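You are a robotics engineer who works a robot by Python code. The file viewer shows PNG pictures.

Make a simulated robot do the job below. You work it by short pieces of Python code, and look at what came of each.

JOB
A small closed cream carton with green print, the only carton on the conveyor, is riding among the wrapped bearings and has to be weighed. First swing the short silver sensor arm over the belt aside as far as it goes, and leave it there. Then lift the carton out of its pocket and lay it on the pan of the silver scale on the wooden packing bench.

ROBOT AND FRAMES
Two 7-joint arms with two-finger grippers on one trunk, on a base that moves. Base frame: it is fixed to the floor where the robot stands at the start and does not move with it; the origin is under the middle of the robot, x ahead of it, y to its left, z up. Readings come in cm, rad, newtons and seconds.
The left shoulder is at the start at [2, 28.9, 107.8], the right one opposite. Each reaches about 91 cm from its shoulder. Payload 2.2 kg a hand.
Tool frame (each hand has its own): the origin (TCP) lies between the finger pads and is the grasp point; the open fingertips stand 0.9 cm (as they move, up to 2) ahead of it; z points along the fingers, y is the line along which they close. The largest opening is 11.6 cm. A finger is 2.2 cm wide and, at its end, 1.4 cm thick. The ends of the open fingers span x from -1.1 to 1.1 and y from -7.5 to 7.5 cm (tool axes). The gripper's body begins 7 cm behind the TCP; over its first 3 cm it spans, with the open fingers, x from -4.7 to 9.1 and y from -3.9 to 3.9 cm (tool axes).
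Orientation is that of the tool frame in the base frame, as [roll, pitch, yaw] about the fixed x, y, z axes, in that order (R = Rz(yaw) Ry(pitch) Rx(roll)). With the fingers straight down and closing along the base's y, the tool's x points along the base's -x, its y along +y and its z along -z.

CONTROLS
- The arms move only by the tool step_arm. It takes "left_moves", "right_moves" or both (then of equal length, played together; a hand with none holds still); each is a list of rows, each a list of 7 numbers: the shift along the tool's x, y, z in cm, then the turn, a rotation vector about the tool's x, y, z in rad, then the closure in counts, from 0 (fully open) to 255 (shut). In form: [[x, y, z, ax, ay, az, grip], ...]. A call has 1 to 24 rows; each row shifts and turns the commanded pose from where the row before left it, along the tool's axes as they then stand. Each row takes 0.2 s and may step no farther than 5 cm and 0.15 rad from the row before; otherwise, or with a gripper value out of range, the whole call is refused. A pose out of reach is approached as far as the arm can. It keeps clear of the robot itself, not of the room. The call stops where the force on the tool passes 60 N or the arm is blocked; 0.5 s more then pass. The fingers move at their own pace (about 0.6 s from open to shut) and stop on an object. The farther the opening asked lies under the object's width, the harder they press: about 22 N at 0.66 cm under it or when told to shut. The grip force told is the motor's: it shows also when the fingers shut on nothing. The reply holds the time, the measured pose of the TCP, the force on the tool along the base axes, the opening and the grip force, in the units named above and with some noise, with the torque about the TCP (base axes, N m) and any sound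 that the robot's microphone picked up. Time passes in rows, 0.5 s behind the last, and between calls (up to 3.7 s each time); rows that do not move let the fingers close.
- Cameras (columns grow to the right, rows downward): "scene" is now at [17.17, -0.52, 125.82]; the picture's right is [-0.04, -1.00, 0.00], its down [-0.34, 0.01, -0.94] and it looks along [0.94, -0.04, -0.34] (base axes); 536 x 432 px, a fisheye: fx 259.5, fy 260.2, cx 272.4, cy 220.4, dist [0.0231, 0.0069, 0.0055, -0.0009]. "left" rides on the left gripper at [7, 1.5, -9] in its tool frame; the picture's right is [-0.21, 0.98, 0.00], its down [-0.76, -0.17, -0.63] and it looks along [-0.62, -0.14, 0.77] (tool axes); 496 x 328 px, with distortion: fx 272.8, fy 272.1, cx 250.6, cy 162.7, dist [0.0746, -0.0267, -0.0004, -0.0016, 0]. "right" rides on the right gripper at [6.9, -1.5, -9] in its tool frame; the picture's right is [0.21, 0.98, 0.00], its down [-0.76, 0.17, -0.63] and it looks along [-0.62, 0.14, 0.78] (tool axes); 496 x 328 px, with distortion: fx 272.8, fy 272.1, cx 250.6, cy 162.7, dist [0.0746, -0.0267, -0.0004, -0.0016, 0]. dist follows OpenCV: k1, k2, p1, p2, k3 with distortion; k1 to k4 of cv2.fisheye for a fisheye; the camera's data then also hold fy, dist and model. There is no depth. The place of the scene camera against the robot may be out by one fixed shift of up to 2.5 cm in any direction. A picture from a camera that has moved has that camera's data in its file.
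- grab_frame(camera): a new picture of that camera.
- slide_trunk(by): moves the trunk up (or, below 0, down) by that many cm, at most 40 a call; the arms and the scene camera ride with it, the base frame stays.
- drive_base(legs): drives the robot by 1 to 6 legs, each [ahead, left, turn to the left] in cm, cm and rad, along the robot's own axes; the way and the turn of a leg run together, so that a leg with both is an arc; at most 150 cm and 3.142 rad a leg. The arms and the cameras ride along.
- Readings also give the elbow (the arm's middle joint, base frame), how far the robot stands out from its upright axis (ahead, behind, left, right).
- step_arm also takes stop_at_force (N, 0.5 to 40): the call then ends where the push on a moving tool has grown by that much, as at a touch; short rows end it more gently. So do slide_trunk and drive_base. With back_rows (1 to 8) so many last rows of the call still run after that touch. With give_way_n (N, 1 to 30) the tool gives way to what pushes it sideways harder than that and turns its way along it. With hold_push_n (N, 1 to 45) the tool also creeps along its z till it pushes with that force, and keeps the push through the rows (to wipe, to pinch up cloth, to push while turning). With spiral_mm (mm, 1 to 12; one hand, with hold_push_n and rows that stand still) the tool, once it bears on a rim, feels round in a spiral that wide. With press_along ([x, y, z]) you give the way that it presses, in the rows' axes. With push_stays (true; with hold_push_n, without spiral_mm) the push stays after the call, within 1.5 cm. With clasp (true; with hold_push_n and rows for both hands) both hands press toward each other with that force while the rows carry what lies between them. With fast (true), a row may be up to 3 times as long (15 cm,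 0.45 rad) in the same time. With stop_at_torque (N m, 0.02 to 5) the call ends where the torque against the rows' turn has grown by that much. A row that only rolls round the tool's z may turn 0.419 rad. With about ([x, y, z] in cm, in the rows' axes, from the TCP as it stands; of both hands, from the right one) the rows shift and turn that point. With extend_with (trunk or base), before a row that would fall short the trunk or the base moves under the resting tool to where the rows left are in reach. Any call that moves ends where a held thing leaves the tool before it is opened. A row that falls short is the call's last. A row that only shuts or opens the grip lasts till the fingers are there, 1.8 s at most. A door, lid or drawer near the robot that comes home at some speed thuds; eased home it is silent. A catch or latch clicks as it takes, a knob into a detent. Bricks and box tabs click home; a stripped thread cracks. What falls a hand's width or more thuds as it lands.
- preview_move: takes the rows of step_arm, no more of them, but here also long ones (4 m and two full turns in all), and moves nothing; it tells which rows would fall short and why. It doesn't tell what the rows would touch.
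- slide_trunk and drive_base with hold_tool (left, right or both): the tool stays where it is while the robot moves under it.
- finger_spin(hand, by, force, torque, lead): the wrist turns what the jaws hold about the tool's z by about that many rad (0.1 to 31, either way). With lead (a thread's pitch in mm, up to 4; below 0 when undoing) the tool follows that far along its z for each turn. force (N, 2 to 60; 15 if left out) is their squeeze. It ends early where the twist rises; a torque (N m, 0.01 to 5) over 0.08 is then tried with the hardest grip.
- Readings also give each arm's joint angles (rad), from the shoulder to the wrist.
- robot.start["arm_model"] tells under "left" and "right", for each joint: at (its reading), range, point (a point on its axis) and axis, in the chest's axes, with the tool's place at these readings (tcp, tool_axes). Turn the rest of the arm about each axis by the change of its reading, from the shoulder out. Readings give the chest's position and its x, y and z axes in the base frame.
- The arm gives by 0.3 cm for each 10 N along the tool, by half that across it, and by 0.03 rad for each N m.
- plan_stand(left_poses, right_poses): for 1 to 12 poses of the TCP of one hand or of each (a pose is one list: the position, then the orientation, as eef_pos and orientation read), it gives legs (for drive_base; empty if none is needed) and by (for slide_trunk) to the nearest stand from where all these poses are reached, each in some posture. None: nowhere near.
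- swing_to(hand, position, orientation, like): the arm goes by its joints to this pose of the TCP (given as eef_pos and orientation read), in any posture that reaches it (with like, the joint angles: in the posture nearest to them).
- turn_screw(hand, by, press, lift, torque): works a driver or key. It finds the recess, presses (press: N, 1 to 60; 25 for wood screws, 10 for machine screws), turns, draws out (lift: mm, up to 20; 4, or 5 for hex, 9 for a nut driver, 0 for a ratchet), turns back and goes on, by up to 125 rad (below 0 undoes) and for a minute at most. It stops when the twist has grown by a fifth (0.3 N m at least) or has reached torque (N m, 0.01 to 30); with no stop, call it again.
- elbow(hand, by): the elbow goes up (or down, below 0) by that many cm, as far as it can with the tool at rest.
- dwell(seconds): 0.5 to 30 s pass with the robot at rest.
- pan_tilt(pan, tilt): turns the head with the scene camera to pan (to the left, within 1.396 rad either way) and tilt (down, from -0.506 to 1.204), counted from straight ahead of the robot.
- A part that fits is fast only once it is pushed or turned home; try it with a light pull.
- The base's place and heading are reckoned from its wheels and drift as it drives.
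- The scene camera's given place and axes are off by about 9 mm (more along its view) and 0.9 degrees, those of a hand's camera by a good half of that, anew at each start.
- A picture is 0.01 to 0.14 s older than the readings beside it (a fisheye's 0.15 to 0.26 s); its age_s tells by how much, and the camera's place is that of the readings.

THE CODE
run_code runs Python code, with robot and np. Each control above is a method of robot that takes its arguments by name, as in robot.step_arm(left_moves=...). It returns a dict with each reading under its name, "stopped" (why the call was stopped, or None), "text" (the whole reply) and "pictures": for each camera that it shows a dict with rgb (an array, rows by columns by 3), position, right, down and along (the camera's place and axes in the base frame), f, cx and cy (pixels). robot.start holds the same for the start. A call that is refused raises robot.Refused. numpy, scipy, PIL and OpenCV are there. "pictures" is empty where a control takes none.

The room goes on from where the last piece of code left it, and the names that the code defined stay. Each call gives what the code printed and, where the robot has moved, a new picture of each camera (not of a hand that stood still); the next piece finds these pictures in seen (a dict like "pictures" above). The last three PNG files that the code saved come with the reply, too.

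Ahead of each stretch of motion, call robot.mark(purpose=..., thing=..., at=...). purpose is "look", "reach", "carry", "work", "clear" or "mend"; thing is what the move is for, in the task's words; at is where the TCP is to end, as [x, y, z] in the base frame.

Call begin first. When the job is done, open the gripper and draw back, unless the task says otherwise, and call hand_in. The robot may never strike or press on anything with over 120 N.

Request:
begin()

```text
The code runs in /workdir/runs/start0.
t: 0.0
left_eef_pos: [59.44, 24.68, 115.94]
left_orientation: [-3.141, -0.002, 3.14]
left_ft_force: [-1.1, 0.4, 0.1]
left_moment: [0.0, -0.02, -0.01]
left_opening: 11.42
left_gripper_force: 0.1
left_joint angles: [2.534, -0.049, 0.044, 1.021, 0.016, -1.51, 0.063]
left_elbow: [25.15, 26.53, 135.94]
right_eef_pos: [43.19, -19.43, 122.88]
right_orientation: [3.14, 0.0, -3.141]
right_ft_force: [0.0, -0.1, -0.6]
right_moment: [-0.01, -0.04, 0.0]
right_opening: 11.44
right_gripper_force: 0.0
right_joint angles: [2.965, 0.106, 0.393, 1.513, -0.166, -1.503, 0.384]
right_elbow: [11.2, -31.31, 143.02]
trunk travel left (down, up): [-22.1, 26.9]
robot x, y, heading: [-0.09, 0.28, -0.0]
stands out: [64.2, 27.4, 34.9, 38.3]
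chest position: [0.36, 0.03, 107.7]
chest axes: [[1.0, 0.0, -0.0038], [0.0, 1.0, 0.0], [0.0038, 0.0, 1.0]]
head pan, tilt: [-0.04, 0.344]
at 0 s; pictures: scene, right, left
```

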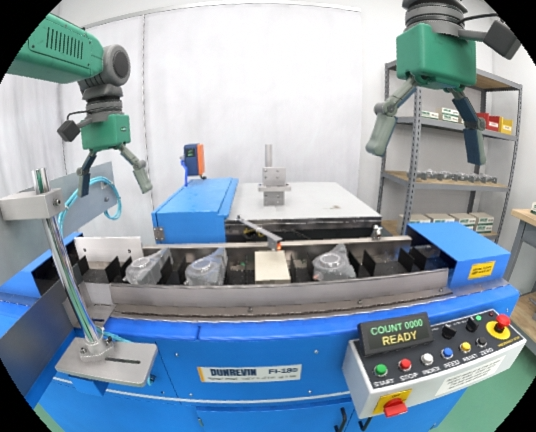

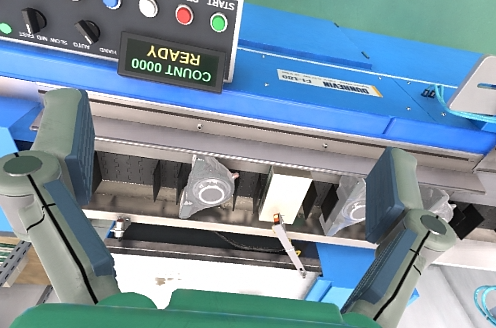

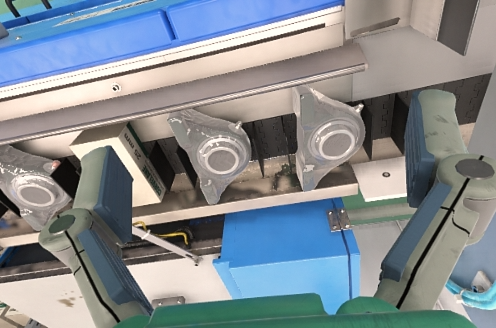

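```python
import cv2, json
from PIL import Image
S=robot.start
print(S.keys())
for k,p in S['pictures'].items():
    print(k,{a:b for a,b in p.items() if a!='rgb'})
print(S['arm_model'])
def save(p,name,box=None,s=3):
    im=p['rgb']
    if box: im=im[box[1]:box[3],box[0]:box[2]]
    im=cv2.resize(np.ascontiguousarray(im),None,fx=s,fy=s,interpolation=cv2.INTER_CUBIC)
    Image.fromarray(im).save(name)
P0=S['pictures']
save(P0['scene'],'a.png',(190,180,370,320),6)
save(P0['right'],'b.png',(210,140,370,310),6)
save(P0['left'],'c.png',(40,100,260,300),5)
```

```text
dict_keys(['stopped', 'text', 't', 'left_eef_pos', 'left_orientation', 'left_ft_force', 'left_moment', 'left_opening', 'left_gripper_force', 'left_joint angles', 'left_elbow', 'right_eef_pos', 'right_orientation', 'right_ft_force', 'right_moment', 'right_opening', 'right_gripper_force', 'right_joint angles', 'right_elbow', 'trunk travel left (down, up)', 'robot x, y, heading', 'stands out', 'chest position', 'chest axes', 'head pan, tilt', 'pictures', 'arm_model'])
scene {'position': array([ 17.17,  -0.52, 125.82]), 'right': array([-4.010e-02, -9.992e-01,  1.000e-04]), 'down': array([-0.34  ,  0.0135, -0.9403]), 'along': array([ 0.9396, -0.0378, -0.3403]), 'f': 259.5, 'cx': 272.4, 'cy': 220.4, 'fy': 260.2, 'dist': array([ 0.0231,  0.0069,  0.0055, -0.0009]), 'model': 'fisheye', 'age_s': 0.225}
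right {'position': array([ 36.38, -20.91, 131.74]), 'right': array([-2.151e-01,  9.766e-01, -4.000e-04]), 'down': array([0.7567, 0.167 , 0.632 ]), 'along': array([ 0.6173,  0.1357, -0.7749]), 'f': 272.8, 'cx': 250.6, 'cy': 162.7, 'fy': 272.1, 'dist': array([ 0.0746, -0.0267, -0.0004, -0.0016,  0.    ]), 'model': 'radial', 'age_s': 0.023}
left {'position': array([ 52.6 ,  26.38, 124.95]), 'right': array([2.166e-01, 9.763e-01, 9.000e-04]), 'down': array([ 0.7565, -0.1685,  0.6319]), 'along': array([ 0.6171, -0.1362, -0.775 ]), 'f': 272.8, 'cx': 250.6, 'cy': 162.7, 'fy': 272.1, 'dist': array([ 0.0746, -0.0267, -0.0004, -0.0016,  0.    ]), 'model': 'radial', 'age_s': 0.033}
{'left': {'at': [2.53474, -0.04922, 0.04398, 1.02189, 0.01501, -1.50884, 0.06318], 'range': [[-1.15192, 2.96706], [-0.40143, 2.56563], [-2.56563, 2.56563], [0.03491, 2.51327], [-2.86234, 2.86234], [-2.00713, 2.00713], [-3.00197, 3.00197]], 'point': [[1.59, 21.57, 0.11], [1.59, 28.86, 0.11], [7.78, 28.32, 9.09], [24.78, 26.94, 28.28], [35.67, 26.2, 30.8], [58.43, 24.76, 29.53], [58.47, 24.76, 24.03]], 'axis': [[0.0, -1.0, 0.0], [-0.8236, 0.0, 0.5671], [-0.5665, 0.0491, -0.8226], [0.064, 0.9978, 0.0155], [-0.9965, 0.0631, 0.0556], [-0.0632, -0.998, -0.0005], [-0.0063, -0.0001, 1.0]], 'slides': [False, False, False, False, False, False, False], 'tcp': [58.56, 24.76, 8.77], 'tool_axes': [[-1.0, 0.0, -0.0063], [0.0, 1.0, 0.0001], [0.0063, 0.0001, -1.0]]}, 'right': {'at': [2.96462, 0.10612, 0.392, 1.51233, -0.16598, -1.50255, 0.38327], 'range': [[-1.15192, 2.96706], [-0.40143, 2.56563], [-2.56563, 2.56563], [0.03491, 2.51327], [-2.86234, 2.86234], [-2.00713, 2.00713], [-3.00197, 3.00197]], 'point': [[1.59, -21.56, 0.11], [1.59, -28.86, 0.11], [3.46, -30.01, 10.81], [10.7, -31.52, 35.39], [21.02, -27.91, 37.8],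 [42.17, -19.39, 36.39], [42.21, -19.39, 30.89]], 'axis': [[0.0, -1.0, 0.0], [0.985, 0.0, -0.1723], [0.1713, -0.106, 0.9795], [-0.3594, 0.919, 0.1623], [0.9258, 0.373, -0.062], [0.3739, -0.9275, 0.0027], [0.0068, -0.0002, -1.0]], 'slides': [False, False, False, False, False, False, False], 'tcp': [42.31, -19.4, 15.63], 'tool_axes': [[-1.0, 0.0001, -0.0068], [0.0001, 1.0, -0.0002], [0.0068, -0.0002, -1.0]]}}
at 0 s; pictures: a.png, b.png, c.png
```

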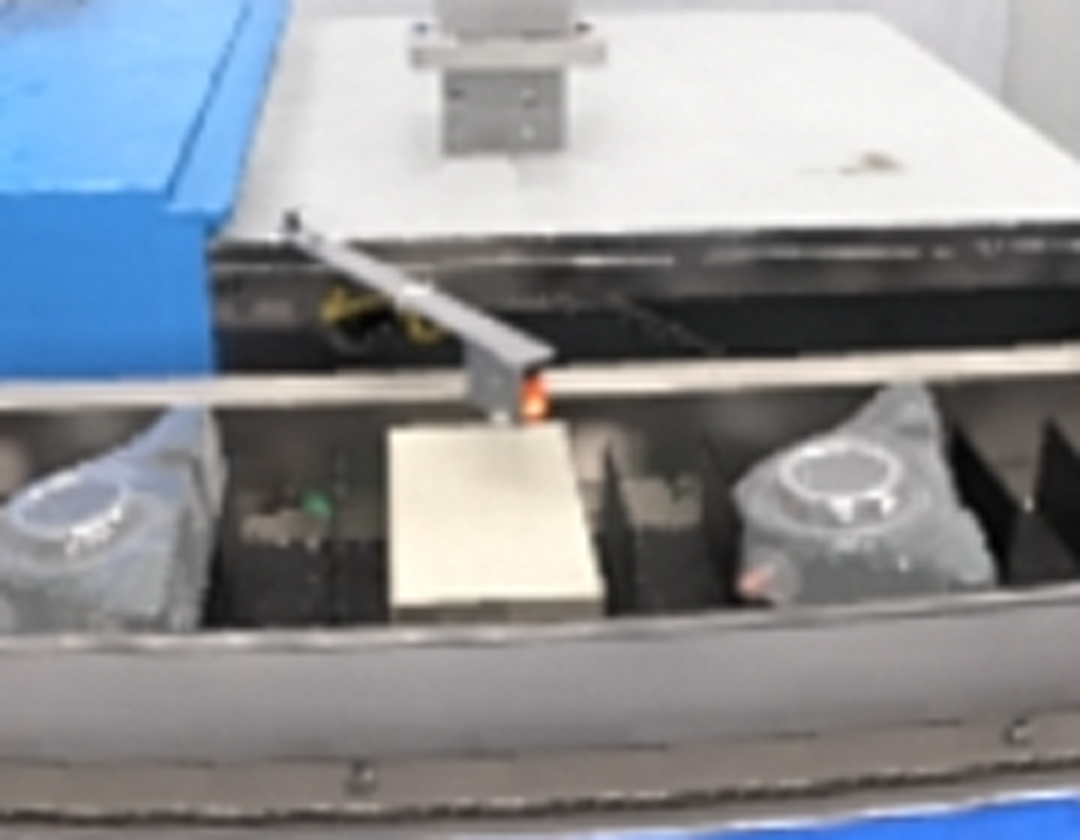

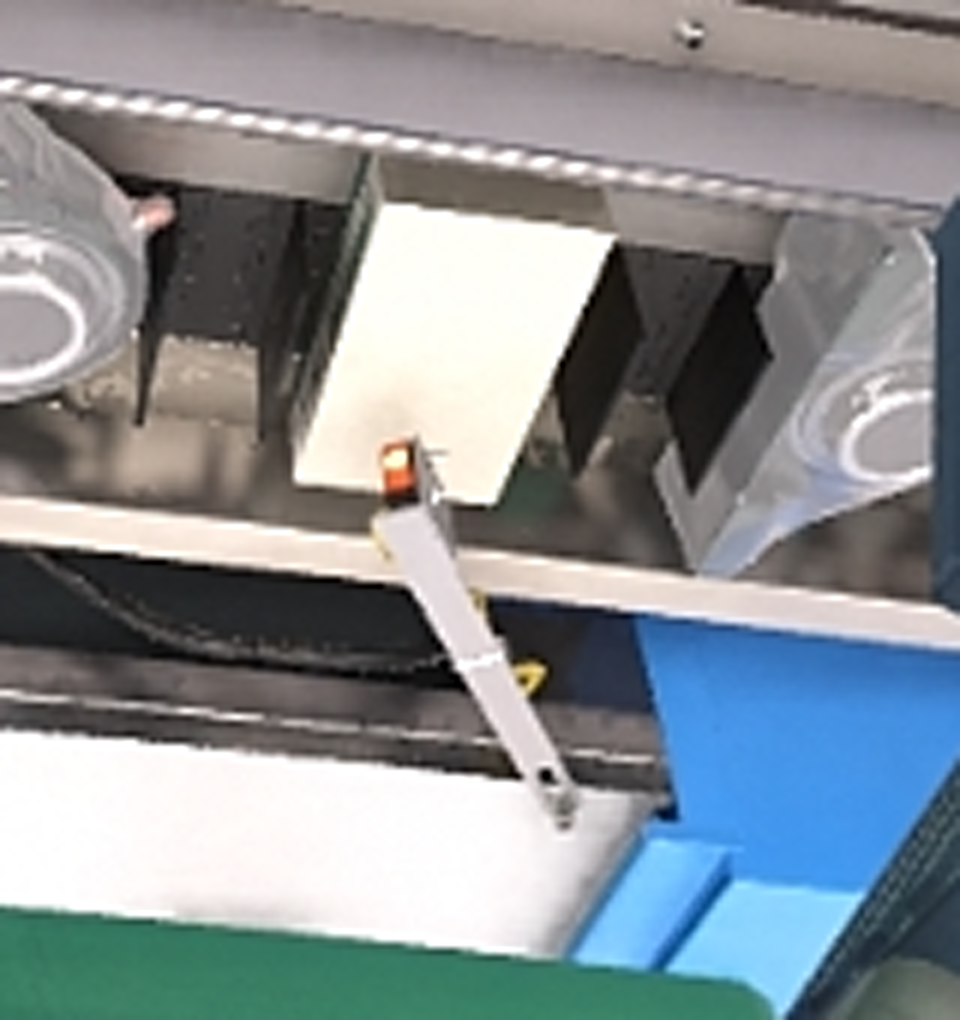

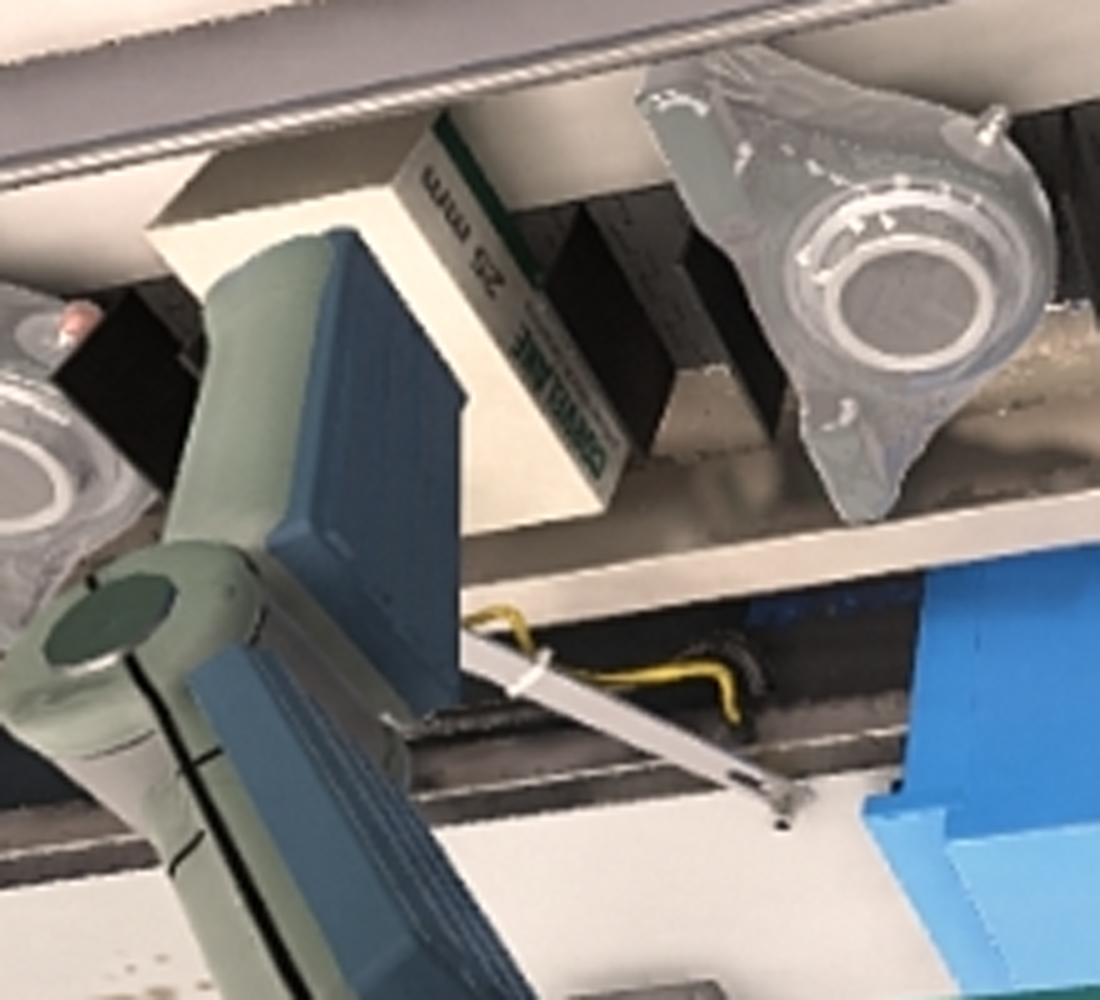

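```python
from scipy.spatial.transform import Rotation as Rot
def K(p): return np.array([[p['f'],0,p['cx']],[0,p.get('fy',p['f']),p['cy']],[0,0,1.]])
def Rc(p):
    M=np.array([p['right'],p['down'],p['along']]).T
    u,_,vt=np.linalg.svd(M); return u@vt
def ray(p,uv):
    pts=np.array([[uv]],float)
    if p.get('model')=='fisheye': n=cv2.fisheye.undistortPoints(pts,K(p),np.array(p['dist'],float))
    else: n=cv2.undistortPoints(pts,K(p),np.array(p['dist'],float))
    d=Rc(p)@np.array([n[0,0,0],n[0,0,1],1.]); return np.array(p['position'],float),d/np.linalg.norm(d)
def proj(p,X):
    X=np.atleast_2d(np.array(X,float)); c=(X-p['position'])@Rc(p)
    if p.get('model')=='fisheye': uv,_=cv2.fisheye.projectPoints(c[None],np.zeros(3),np.zeros(3),K(p),np.array(p['dist'],float))
    else: uv,_=cv2.projectPoints(c,np.zeros(3),np.zeros(3),K(p),np.array(p['dist'],float))
    return uv.reshape(-1,2)
def tri(obs):
    A=np.zeros((3,3));b=np.zeros(3)
    for p,uv in obs:
        o,d=ray(p,uv);M=np.eye(3)-np.outer(d,d);A+=M;b+=M@o
    X=np.linalg.solve(A,b)
    return X.round(2),[ (proj(p,X)[0]-uv).round(1).tolist() for p,uv in obs]
def onz(p,uv,z):
    o,d=ray(p,uv);return (o+d*(z-o[2])/d[2]).round(2)
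def un(box,s,uv): return (box[0]+(uv[0]+.5)/s-.5, box[1]+(uv[1]+.5)/s-.5)
sc=lambda *uv:(P0['scene'],un((190,180),6,uv))
rr=lambda *uv:(P0['right'],un((210,140),6,uv))
ll=lambda *uv:(P0['left'],un((40,100),5,uv))
print('near left',tri([sc(390,604),rr(614,236),ll(390,185)]),tri([rr(614,236),ll(390,185)]))
print('near right',tri([sc(603,595),rr(384,203),ll(148,230)]),tri([rr(384,203),ll(148,230)]))
print('far left',tri([sc(388,430),rr(494,504),ll(605,512)]),tri([rr(494,504),ll(605,512)]))
print('far right',tri([sc(563,423),rr(294,482)]))
print('pivot top',tri([sc(291,215),rr(565,824),ll(782,824)]),tri([rr(565,824),ll(782,824)]))
print('tie',tri([sc(412,291),rr(478,662),ll(530,675)]),tri([rr(478,662),ll(530,675)]))
print('led',tri([sc(535,405),rr(397,460)]))
print('arm tip r',tri([sc(556,353),rr(377,518)]))
print('arm tip l',tri([sc(520,366),rr(424,504)]))
print('screw',tri([sc(361,777),rr(690,35)]))
```

```text
near left (array([72.02,  1.03, 89.3 ]), [[2.9, 2.9], [3.8, 1.7], [0.3, 3.1]]) (array([72.21,  0.51, 88.37]), [[0.4, -0.9], [0.0, 1.4]])
near right (array([72.23, -7.54, 89.24]), [[1.3, 3.4], [2.7, 1.2], [-1.4, 4.4]]) (array([72.37, -7.91, 88.31]), [[0.6, -1.5], [0.0, 2.1]])
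far left (array([86.99,  1.39, 89.7 ]), [[2.5, 3.2], [3.4, 2.3], [-0.1, 2.8]]) (array([87.52,  0.87, 88.56]), [[0.1, -0.4], [-0.0, 0.5]])
far right (array([87.27, -7.26, 90.13]), [[1.9, 2.2], [2.0, 3.2]])
pivot top (array([96.37,  6.49, 97.79]), [[2.9, 3.5], [4.0, 3.1], [0.3, 3.1]]) (array([97.19,  5.95, 96.65]), [[0.0, -0.0], [-0.0, 0.0]])
tie (array([87.74,  0.14, 96.63]), [[2.3, 4.1], [3.7, 2.4], [-1.0, 4.8]]) (array([88.32, -0.36, 95.44]), [[0.2, -1.1], [-0.1, 1.4]])
led (array([79.92, -5.36, 94.67]), [[2.2, 2.6], [2.5, 3.8]])
arm tip r (array([80.08, -6.25, 97.17]), [[2.1, 2.5], [2.4, 3.8]])
arm tip l (array([79.59, -4.65, 96.74]), [[2.3, 2.7], [2.6, 4.0]])
screw (array([66.72,  2.43, 84.46]), [[2.3, 2.5], [2.3, 3.1]])
at 0 s; pictures: none, as the robot has not moved
```

```python
robot.mark(purpose="look",thing="silver scale on the wooden packing bench",at=S['right_eef_pos'])
r=robot.pan_tilt(pan=-1.15,tilt=0.4)
print(r['text'])
P1=robot.grab_frame(camera='scene')['pictures']['scene']
save(P1,'a.png',None,2)
```

```text
t: 1.7
left_eef_pos: [59.43, 24.69, 115.95]
left_orientation: [-3.141, -0.002, 3.14]
left_ft_force: [-0.1, 0.2, -0.3]
left_moment: [0.02, 0.01, -0.01]
left_opening: 11.42
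left_gripper_force: 0.1
left_joint angles: [2.534, -0.049, 0.044, 1.021, 0.016, -1.511, 0.063]
left_elbow: [25.24, 26.56, 135.71]
right_eef_pos: [43.23, -19.43, 122.84]
right_orientation: [3.14, -0.001, -3.141]
right_ft_force: [-0.3, 0.0, 0.4]
right_moment: [0.01, -0.01, 0.02]
right_opening: 11.44
right_gripper_force: 0.0
right_joint angles: [2.964, 0.106, 0.391, 1.511, -0.166, -1.503, 0.382]
right_elbow: [11.09, -31.48, 142.99]
trunk travel left (down, up): [-22.1, 26.9]
robot x, y, heading: [-0.09, 0.28, -0.0]
stands out: [64.2, 27.4, 34.9, 38.3]
chest position: [0.36, 0.02, 107.7]
chest axes: [[1.0, 0.0, -0.0038], [0.0, 1.0, 0.0001], [0.0038, -0.0001, 1.0]]
head pan, tilt: [-1.15, 0.401]
at 2 s; pictures: scene, a.png
```

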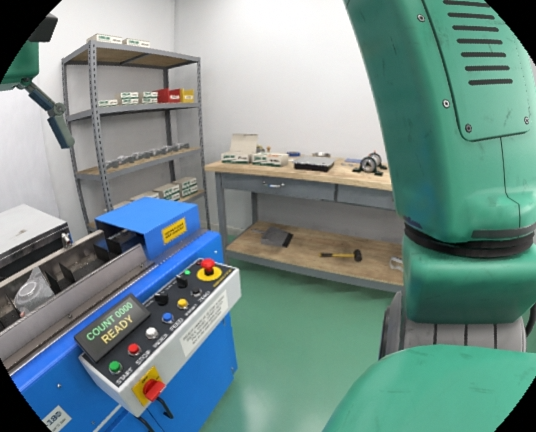

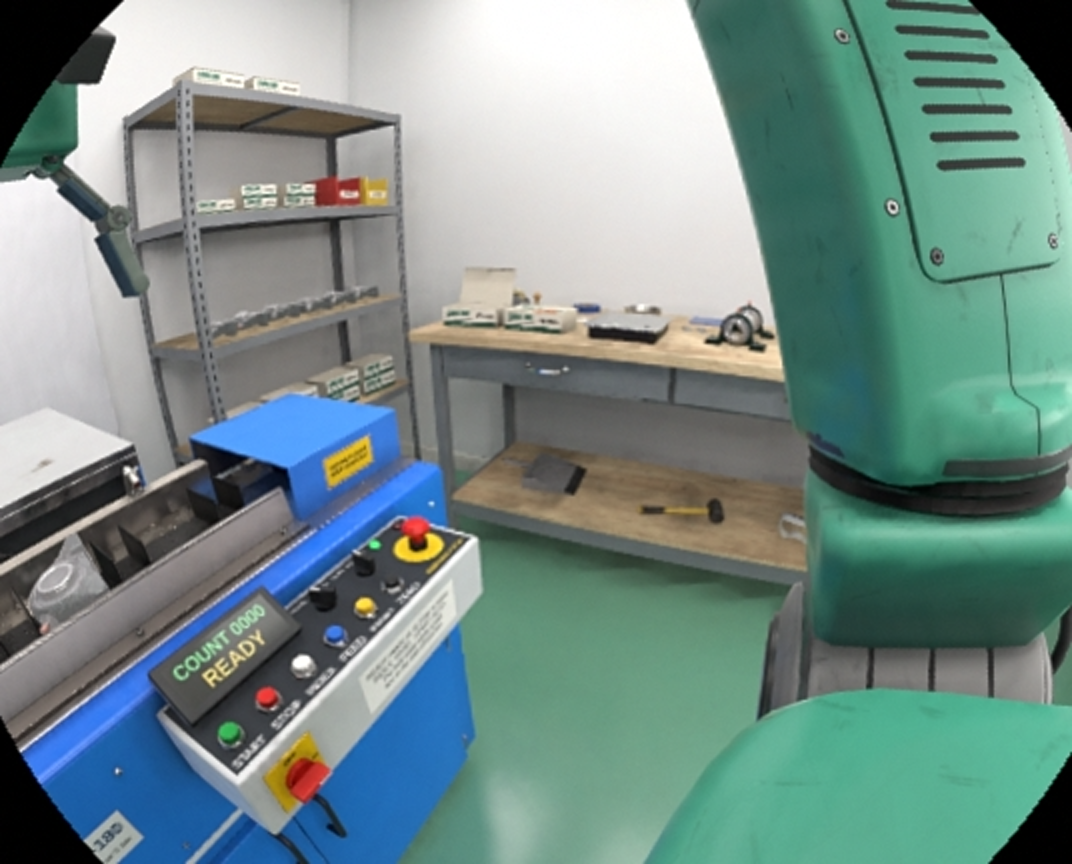

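```python
print({a:b for a,b in P1.items() if a!='rgb'})
save(P1,'a.png',(200,120,400,230),6)
for z in (80,85,90,95):
    print(z,'scale',onz(P1,(313,160),z+5),'bench edge',onz(P1,(206,166),z),onz(P1,(390,187),z))
print('machine base', onz(P1,(236,375),10),onz(P1,(236,375),0))
for z in (75,80,85): print('panel',[onz(P1,uv,z) for uv in [(240,268),(120,390),(80,355)]],[onz(P0['scene'],uv,z) for uv in [(526,340),(366,390),(348,342)]])
save(P0['scene'],'b.png',None,2)
save(P0['right'],'c.png',None,2)
```

```text
{'position': array([  9.51, -11.64, 125.12]), 'right': array([-0.9127, -0.4086,  0.0034]), 'down': array([-0.1629,  0.3562, -0.9201]), 'along': array([ 0.3747, -0.8404, -0.3916]), 'f': 259.5, 'cx': 272.4, 'cy': 220.4, 'fy': 260.2, 'dist': array([ 0.0231,  0.0069,  0.0055, -0.0009]), 'model': 'fisheye', 'age_s': 0.238}
80 scale [  71.76 -242.49   85.  ] bench edge [ 161.55 -200.43   80.  ] [   1.42 -198.31   80.  ]
85 scale [  64.   -213.72   90.  ] bench edge [ 144.71 -179.51   85.  ] [   2.31 -177.62   85.  ]
90 scale [  56.24 -184.95   95.  ] bench edge [ 127.86 -158.59   90.  ] [   3.21 -156.94   90.  ]
95 scale [  48.48 -156.18  100.  ] bench edge [ 111.01 -137.67   95.  ] [   4.11 -136.25   95.  ]
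machine base [ 56.21 -72.67  10.  ] [ 60.26 -77.97   0.  ]
panel [array([ 50.48, -75.95,  75.  ]), array([ 49.33, -20.86,  75.  ]), array([ 66.23, -20.61,  75.  ])] [array([ 48.59, -78.5 ,  75.  ]), array([ 47.87, -22.28,  75.  ]), array([ 63.4 , -22.21,  75.  ])]
panel [array([ 46.39, -69.54,  80.  ]), array([ 45.36, -19.94,  80.  ]), array([ 60.57, -19.71,  80.  ])] [array([ 45.5 , -70.83,  80.  ]), array([ 44.85, -20.14,  80.  ]), array([ 58.85, -20.07,  80.  ])]
panel [array([ 42.3 , -63.12,  85.  ]), array([ 41.38, -19.02,  85.  ]), array([ 54.91, -18.82,  85.  ])] [array([ 42.4 , -63.15,  85.  ]), array([ 41.83, -18.  ,  85.  ]), array([ 54.31, -17.94,  85.  ])]
at 2 s; pictures: a.png, b.png, c.png
```

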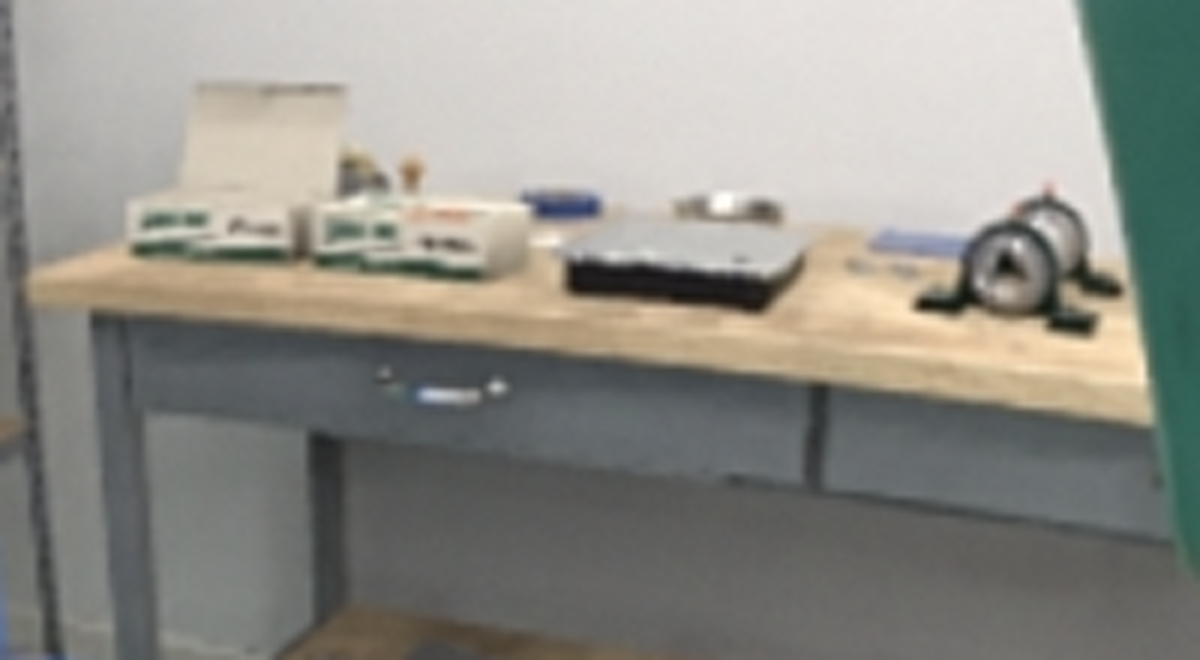

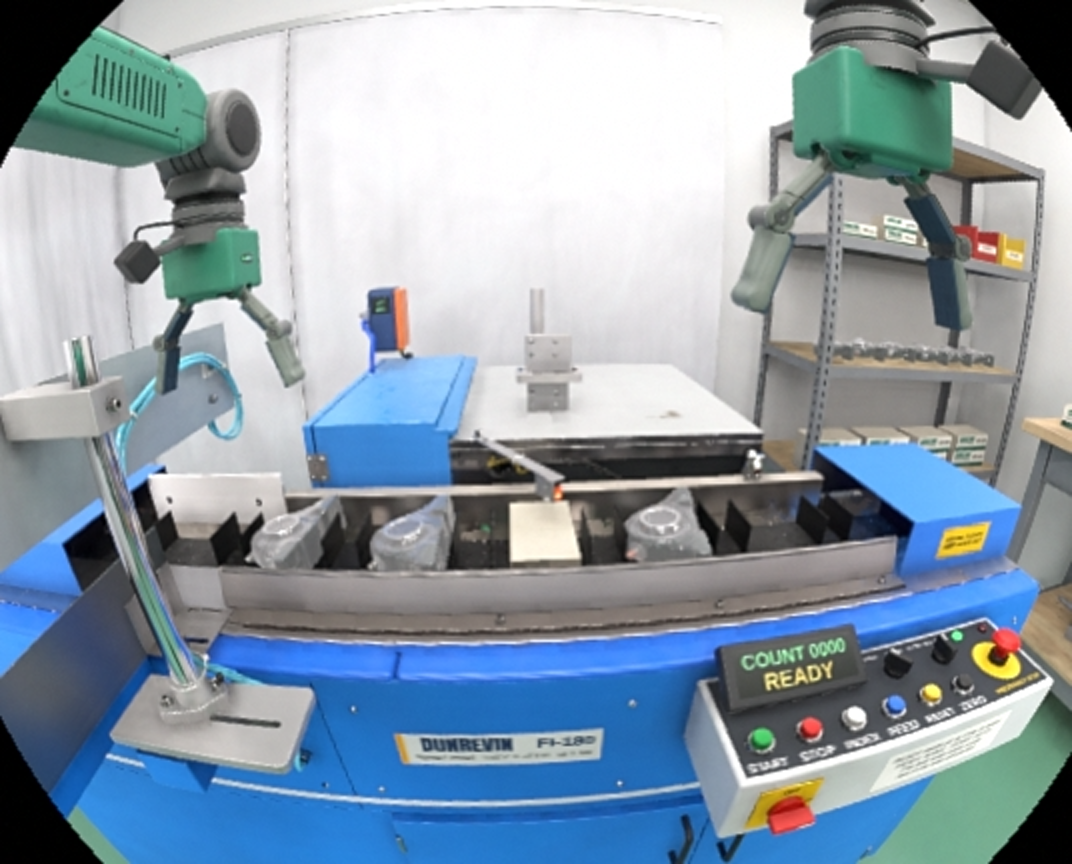

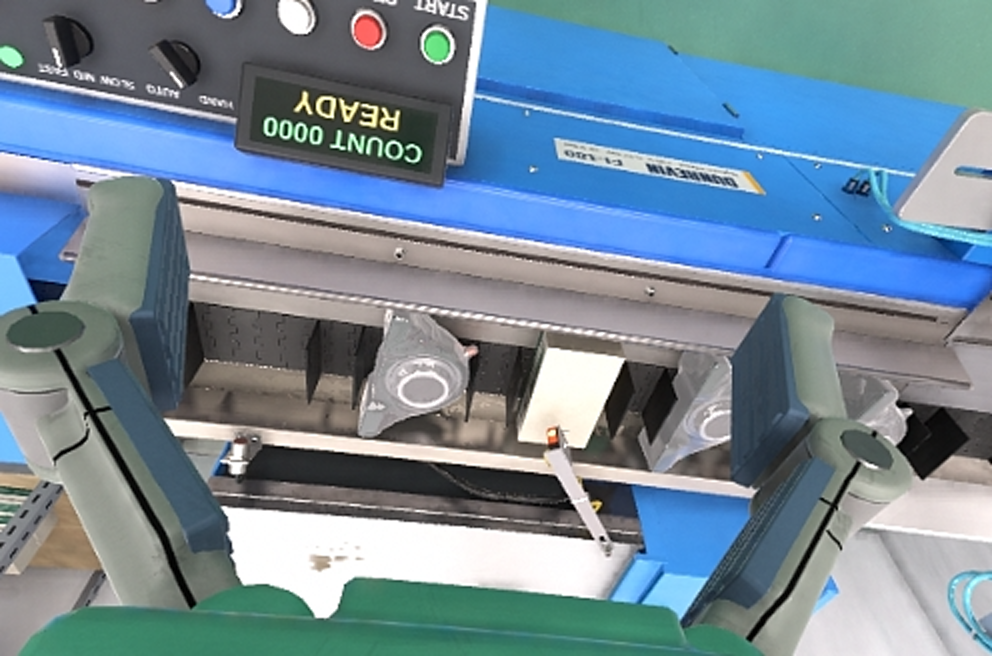

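```python
save(P0['scene'],'a.png',(0,140,190,410),4)
save(P0['left'],'b.png',None,2)
save(P0['right'],'c.png',(376,30,496,328),3)
def pose(x,y,z,pitch=0,yaw=0):
    R=Rot.from_euler('z',yaw)*Rot.from_euler('y',-pitch)*Rot.from_euler('xyz',[np.pi,0,np.pi])
    return [x,y,z]+R.as_euler('xyz').tolist()
print(robot.plan_stand(right_poses=[pose(80,-3.7,86),pose(80,-3.7,105)])['text'])
print(robot.plan_stand(right_poses=[pose(80,-3.7,86),pose(80,-3.7,105),pose(82,-4,95,0.3,0.6),pose(96,-12,95,0.5,0.6)])['text'])
print(robot.plan_stand(left_poses=[pose(80,-3.7,86),pose(80,-3.7,105)])['text'])
```

```text
legs: [[22.5, 7.5, 0.0], [0.0, 0.0, 0.262]]
by: 0.0
legs: [[22.5, 7.5, 0.0], [0.0, 0.0, 0.262]]
by: 0.0
legs: [[22.5, -7.5, 0.0], [0.0, 0.0, -0.262]]
by: 0.0
at 2 s; pictures: scene, a.png, b.png, c.png
```

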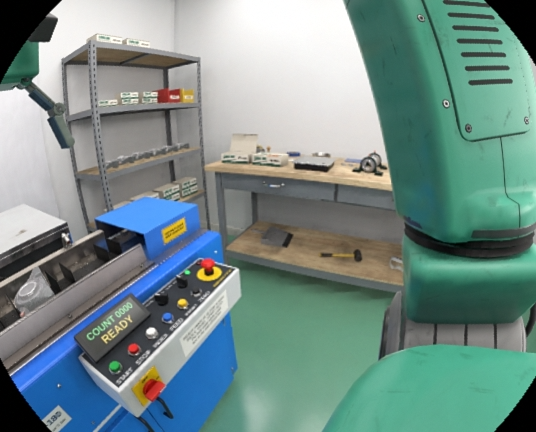

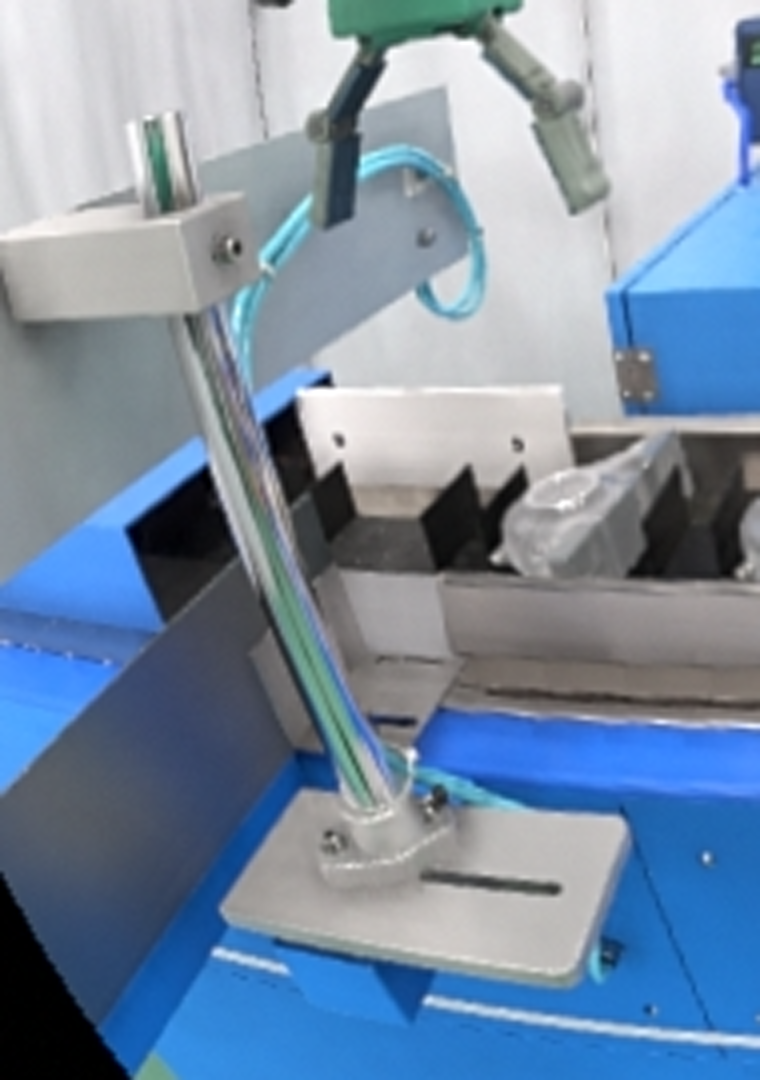

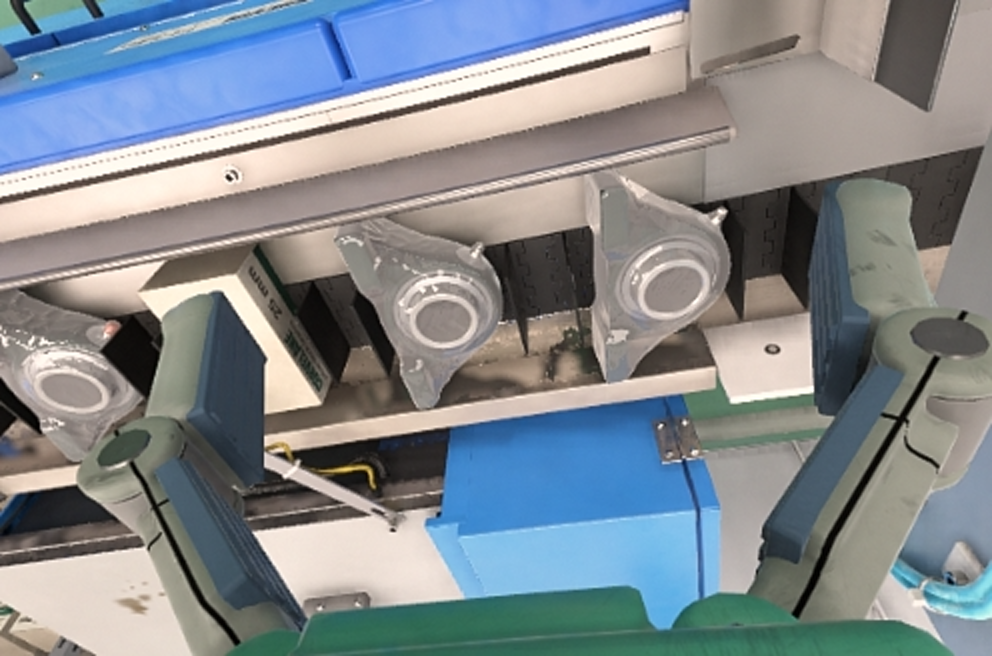

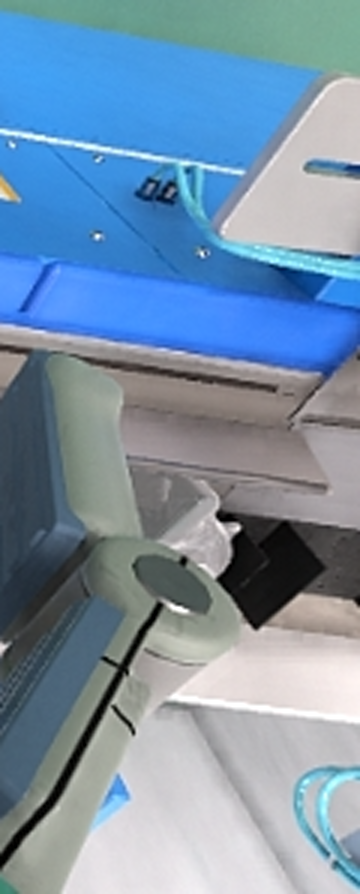

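```python
robot.mark(purpose="look",thing="sensor arm and the room beside the conveyor",at=S['right_eef_pos'])
r=robot.pan_tilt(pan=0.6,tilt=0.6)
P2=robot.grab_frame(camera='scene')['pictures']['scene']
print({a:b for a,b in P2.items() if a!='rgb'})
save(P2,'a.png',None,2)
```

```text
{'position': array([ 14.17,   6.76, 122.64]), 'right': array([ 0.565 , -0.8251, -0.0021]), 'down': array([-0.4685, -0.3187, -0.824 ]), 'along': array([ 0.6792,  0.4665, -0.5666]), 'f': 259.5, 'cx': 272.4, 'cy': 220.4, 'fy': 260.2, 'dist': array([ 0.0231,  0.0069,  0.0055, -0.0009]), 'model': 'fisheye', 'age_s': 0.216}
at 4 s; pictures: scene, a.png
```

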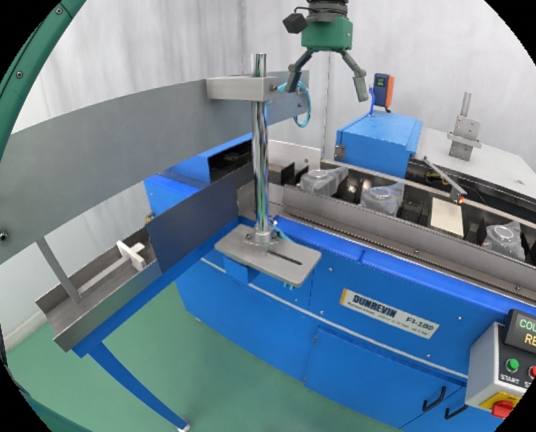

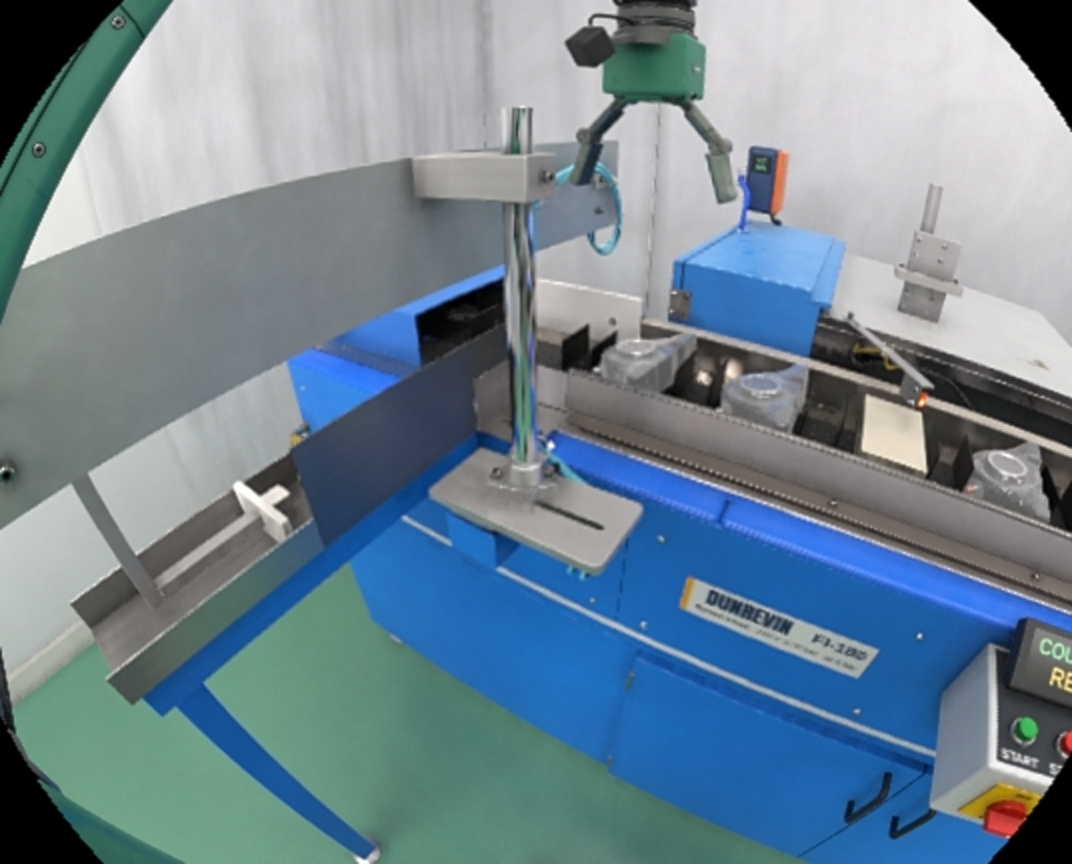

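```python
s0=lambda *uv:(P0['scene'],un((0,0),2,uv))
s1=lambda *uv:(P1,un((0,0),2,uv))
s2=lambda *uv:(P2,un((0,0),2,uv))
r0=lambda *uv:(P0['right'],un((0,0),2,uv))
l0=lambda *uv:(P0['left'],un((0,0),2,uv))
print('post top',tri([s0(78,338),s2(517,107)]))
print('clamp screw',tri([s0(115,404),s2(547,177)]))
print('slot right end',tri([s0(281,724),s2(604,527),r0(956,171)]))
print('plate corner far right',tri([s0(314,688),s2(642,505),r0(896,218)]))
print('plate corner near right',tri([s0(290,768),s2(598,570),r0(972,110)]))
print('tall plate far top',tri([s0(222,323),s2(617,141)]))
print('tall plate bracket',tri([s0(208,370),s2(598,181),l0(958,570)]))
print('hinge',tri([s0(317,467),s2(680,304),l0(677,440)]))
print('start btn',tri([s0(762,738),s2(1024,728),s1(229,733),r0(437,45)]))
print('panel corner',tri([s0(733,780),s1(240,780)]))
print('red switch',tri([s0(792,815),s1(308,779),s2(1040,820)]))
print('estop',tri([s0(1006,642),s1(415,526)]))
print('display top left',tri([s0(717,646),s1(149,672),r0(443,186)]))
print('leg foot',onz(P2,(185,428),0))
print('machine bottom',onz(P2,(305,386),8),onz(P2,(198,319),0))
for z in (78,82,86): print('chute',onz(P2,(66,352),z),onz(P2,(162,274),z),onz(P2,(238,216),z))
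for y in (46,50,54):
    for uv in [(0,264),(10,134),(207,79)]:
        o,d=ray(P2,uv);print(y,(o+d*(y-o[1])/d[1]).round(1))
print('rail end',tri([s0(222,570),s2(567,372),l0(734,135)]))
print('rail right end',tri([s0(896,538),s1(283,489),r0(62,257)]))
```

```text
post top (array([ 45.01,  30.14, 123.77]), [[-0.8, -1.1], [0.6, 1.2]])
clamp screw (array([ 45.45,  27.99, 118.82]), [[-0.4, -0.7], [0.3, 0.8]])
slot right end (array([48.47, 23.39, 85.31]), [[4.0, 0.5], [-1.2, 3.3], [5.5, 4.3]])
plate corner far right (array([53.62, 21.47, 85.4 ]), [[3.5, 1.0], [-0.6, 3.3], [5.3, 4.7]])
plate corner near right (array([43.81, 21.23, 84.59]), [[3.3, 0.7], [-0.8, 3.0], [4.6, 4.1]])
tall plate far top (array([ 81.39,  40.88, 120.4 ]), [[-0.4, -0.7], [0.3, 0.7]])
tall plate bracket (array([ 72.08,  37.6 , 115.8 ]), [[0.3, -0.9], [3.8, 0.3], [16.7, -8.2]])
hinge (array([90.7 , 32.97, 95.58]), [[0.5, -0.7], [0.3, 0.1], [1.2, -1.7]])
start btn (array([ 47.41, -23.15,  83.72]), [[-0.5, -1.8], [-2.1, -1.1], [3.8, -2.5], [3.3, -1.5]])
panel corner (array([ 44.01, -19.58,  81.66]), [[0.2, -0.5], [0.2, 0.5]])
red switch (array([ 36.03, -22.16,  86.76]), [[6.0, -0.2], [-4.4, -1.3], [-5.0, 1.8]])
estop (array([ 47.07, -55.14,  89.74]), [[0.2, -0.6], [0.1, 0.6]])
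display top left (array([ 57.76, -20.93,  87.27]), [[0.1, -0.6], [2.5, -0.4], [2.8, 1.4]])
leg foot [ 9.15 49.56  0.  ]
machine bottom [55.05 17.88  8.  ] [56.87 87.14  0.  ]
chute [ 3.53 51.82 78.  ] [33.09 52.9  78.  ] [63.62 53.79 78.  ]
chute [ 4.48 47.79 82.  ] [31.4  48.77 82.  ] [59.19 49.58 82.  ]
chute [ 5.43 43.75 86.  ] [29.7  44.63 86.  ] [54.76 45.36 86.  ]
46 [  6.  46. 105.]
46 [ 14.9  46.  119.8]
46 [ 49.5  46.  119.9]
50 [  5.1  50.  103.2]
50 [ 14.9  50.  119.5]
50 [ 53.1  50.  119.7]
54 [  4.3  54.  101.4]
54 [ 15.   54.  119.2]
54 [ 56.7  54.  119.4]
rail end (array([67.24, 38.68, 91.04]), [[1.2, -1.0], [3.1, 0.8], [9.2, -7.2]])
rail right end (array([ 68.1 , -50.96,  92.33]), [[-1.3, 0.3], [-0.5, -0.6], [-3.0, -2.0]])
at 4 s; pictures: none, as the robot has not moved
```

```python
print([onz(P2,uv,30).tolist() for uv in [(130,428),(200,431),(272,431),(350,431),(440,425)]])
print('front screws',tri([s0(354,709),s2(661,538),r0(817,217)]),tri([s0(618,782),s2(857,711),r0(528,112)]))
robot.mark(purpose="reach",thing="short silver sensor arm",at=[81.3,-10,116])
r=robot.drive_base(legs=[[19.0,-7.9,-0.38]])
print(r['text'])
P3={c:robot.grab_frame(camera=c)['pictures'][c] for c in ('scene','left','right')}
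save(P3['left'],'a.png',None,2)
save(P3['scene'],'b.png',None,2)
```

```text
[[-3.76, 53.05, 30.0], [13.01, 34.61, 30.0], [27.41, 16.21, 30.0], [40.26, -5.61, 30.0], [55.03, -35.3, 30.0]]
front screws (array([58.  , 19.95, 77.51]), [[2.6, 0.5], [-0.5, 2.9], [3.7, 3.8]]) (array([ 57.89, -12.56,  62.11]), [[2.0, -0.4], [-1.1, 0.4], [1.1, 1.0]])
t: 6.2
left_eef_pos: [81.63, -11.22, 115.91]
left_orientation: [3.141, -0.003, 2.75]
left_ft_force: [-0.4, -0.3, -0.2]
left_moment: [-0.01, 0.02, 0.02]
left_opening: 11.42
left_gripper_force: 0.1
left_joint angles: [2.534, -0.049, 0.044, 1.021, 0.016, -1.511, 0.063]
left_elbow: [51.0, 3.66, 135.59]
right_eef_pos: [49.76, -45.86, 122.86]
right_orientation: [3.142, -0.002, 2.751]
right_ft_force: [0.1, 0.1, 0.2]
right_moment: [0.0, -0.02, 0.01]
right_opening: 11.44
right_gripper_force: 0.0
right_joint angles: [2.964, 0.106, 0.391, 1.513, -0.166, -1.503, 0.384]
right_elbow: [15.78, -44.76, 142.85]
trunk travel left (down, up): [-22.1, 26.9]
robot x, y, heading: [17.3, -11.65, -0.389]
stands out: [64.1, 30.4, 34.8, 38.4]
chest position: [17.7, -11.63, 107.61]
chest axes: [[0.9246, -0.3808, -0.0035], [0.3808, 0.9246, 0.0002], [0.0031, -0.0015, 1.0]]
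head pan, tilt: [0.6, 0.599]
at 6 s; pictures: scene, right, left, a.png, b.png
```

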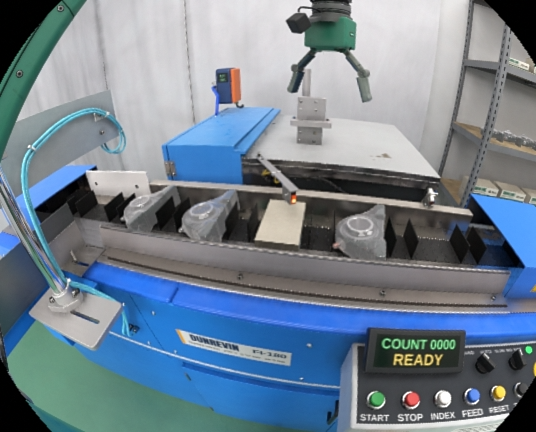

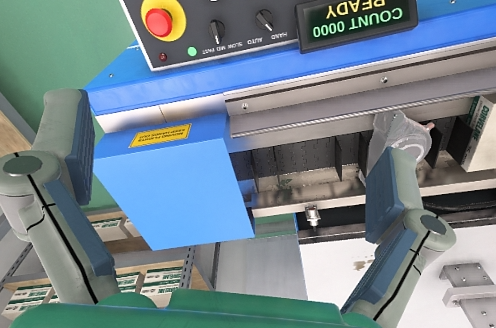

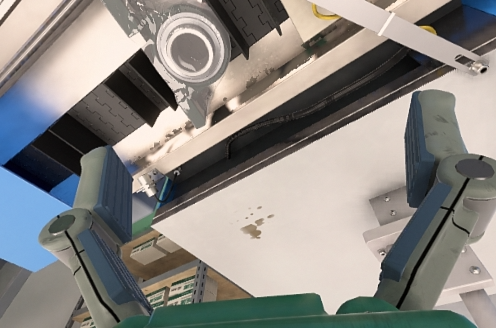

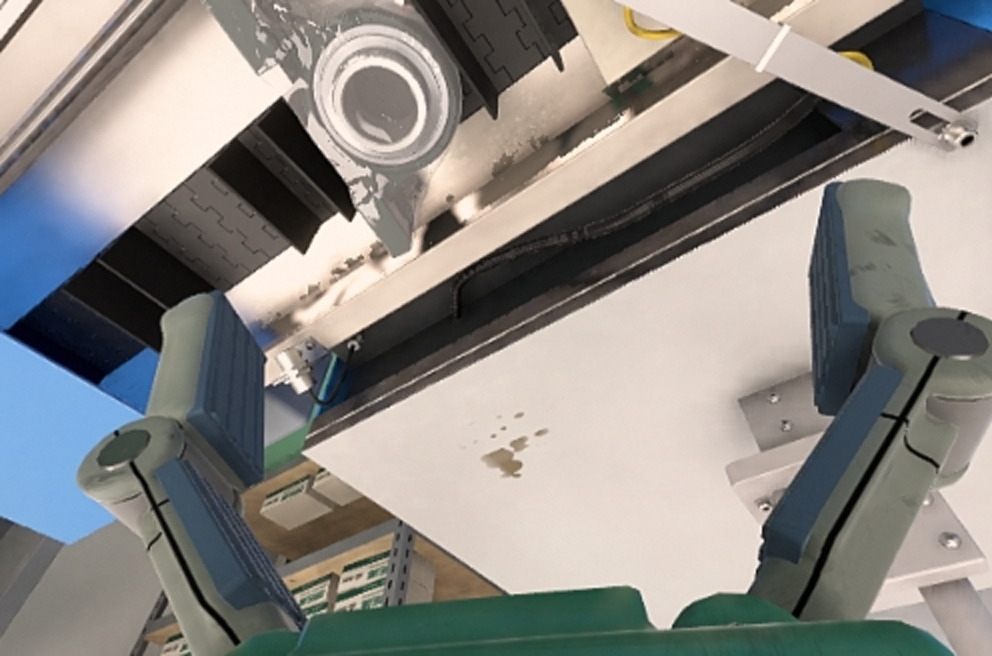

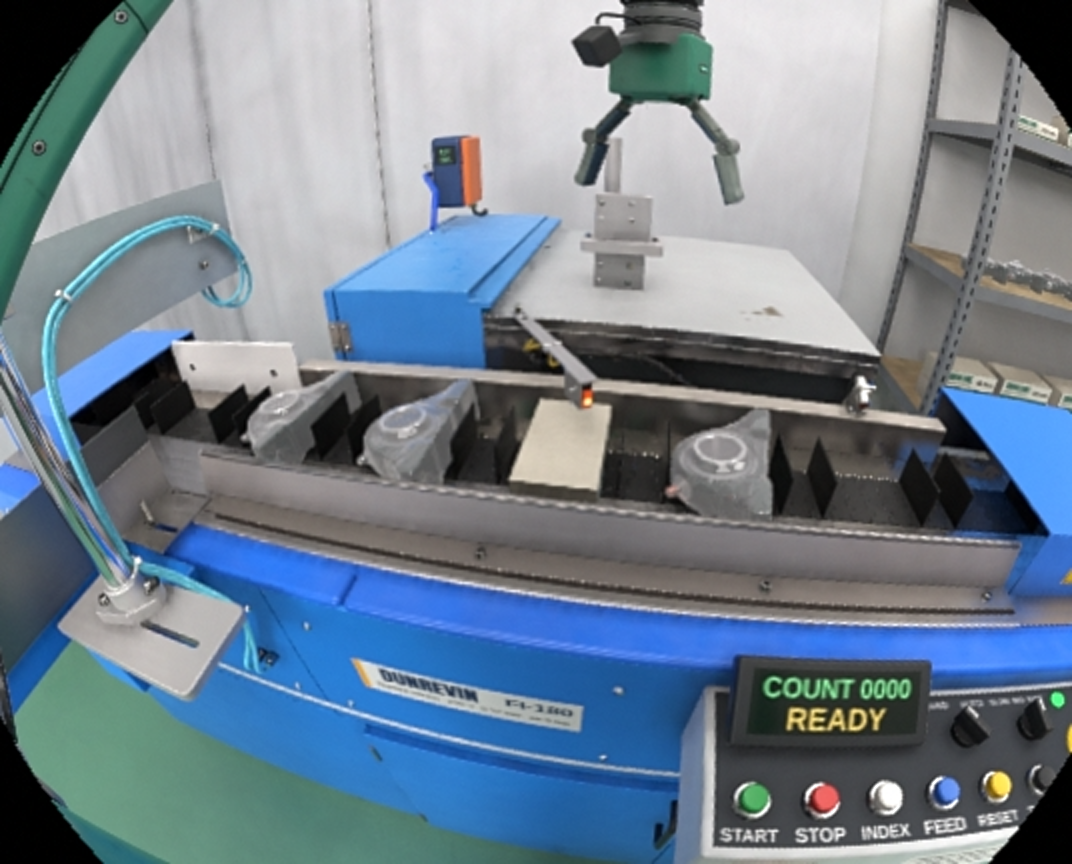

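```python
def avg(c,n=6):
    ps=[robot.grab_frame(camera=c)['pictures'][c] for i in range(n)]
    p=dict(ps[-1]); p['rgb']=np.mean([q['rgb'] for q in ps],0).round().astype(np.uint8)
    for k in ('position','right','down','along'): p[k]=np.mean([q[k] for q in ps],0)
    return p
P3={c:avg(c,4) for c in ('scene','left','right')}
save(P3['scene'],'a.png',(215,140,345,270),8)
save(P3['left'],'b.png',(270,0,496,110),5)
save(P3['right'],'c.png',(356,60,496,230),6)
```

```text
at 6 s; pictures: a.png, b.png, c.png
```

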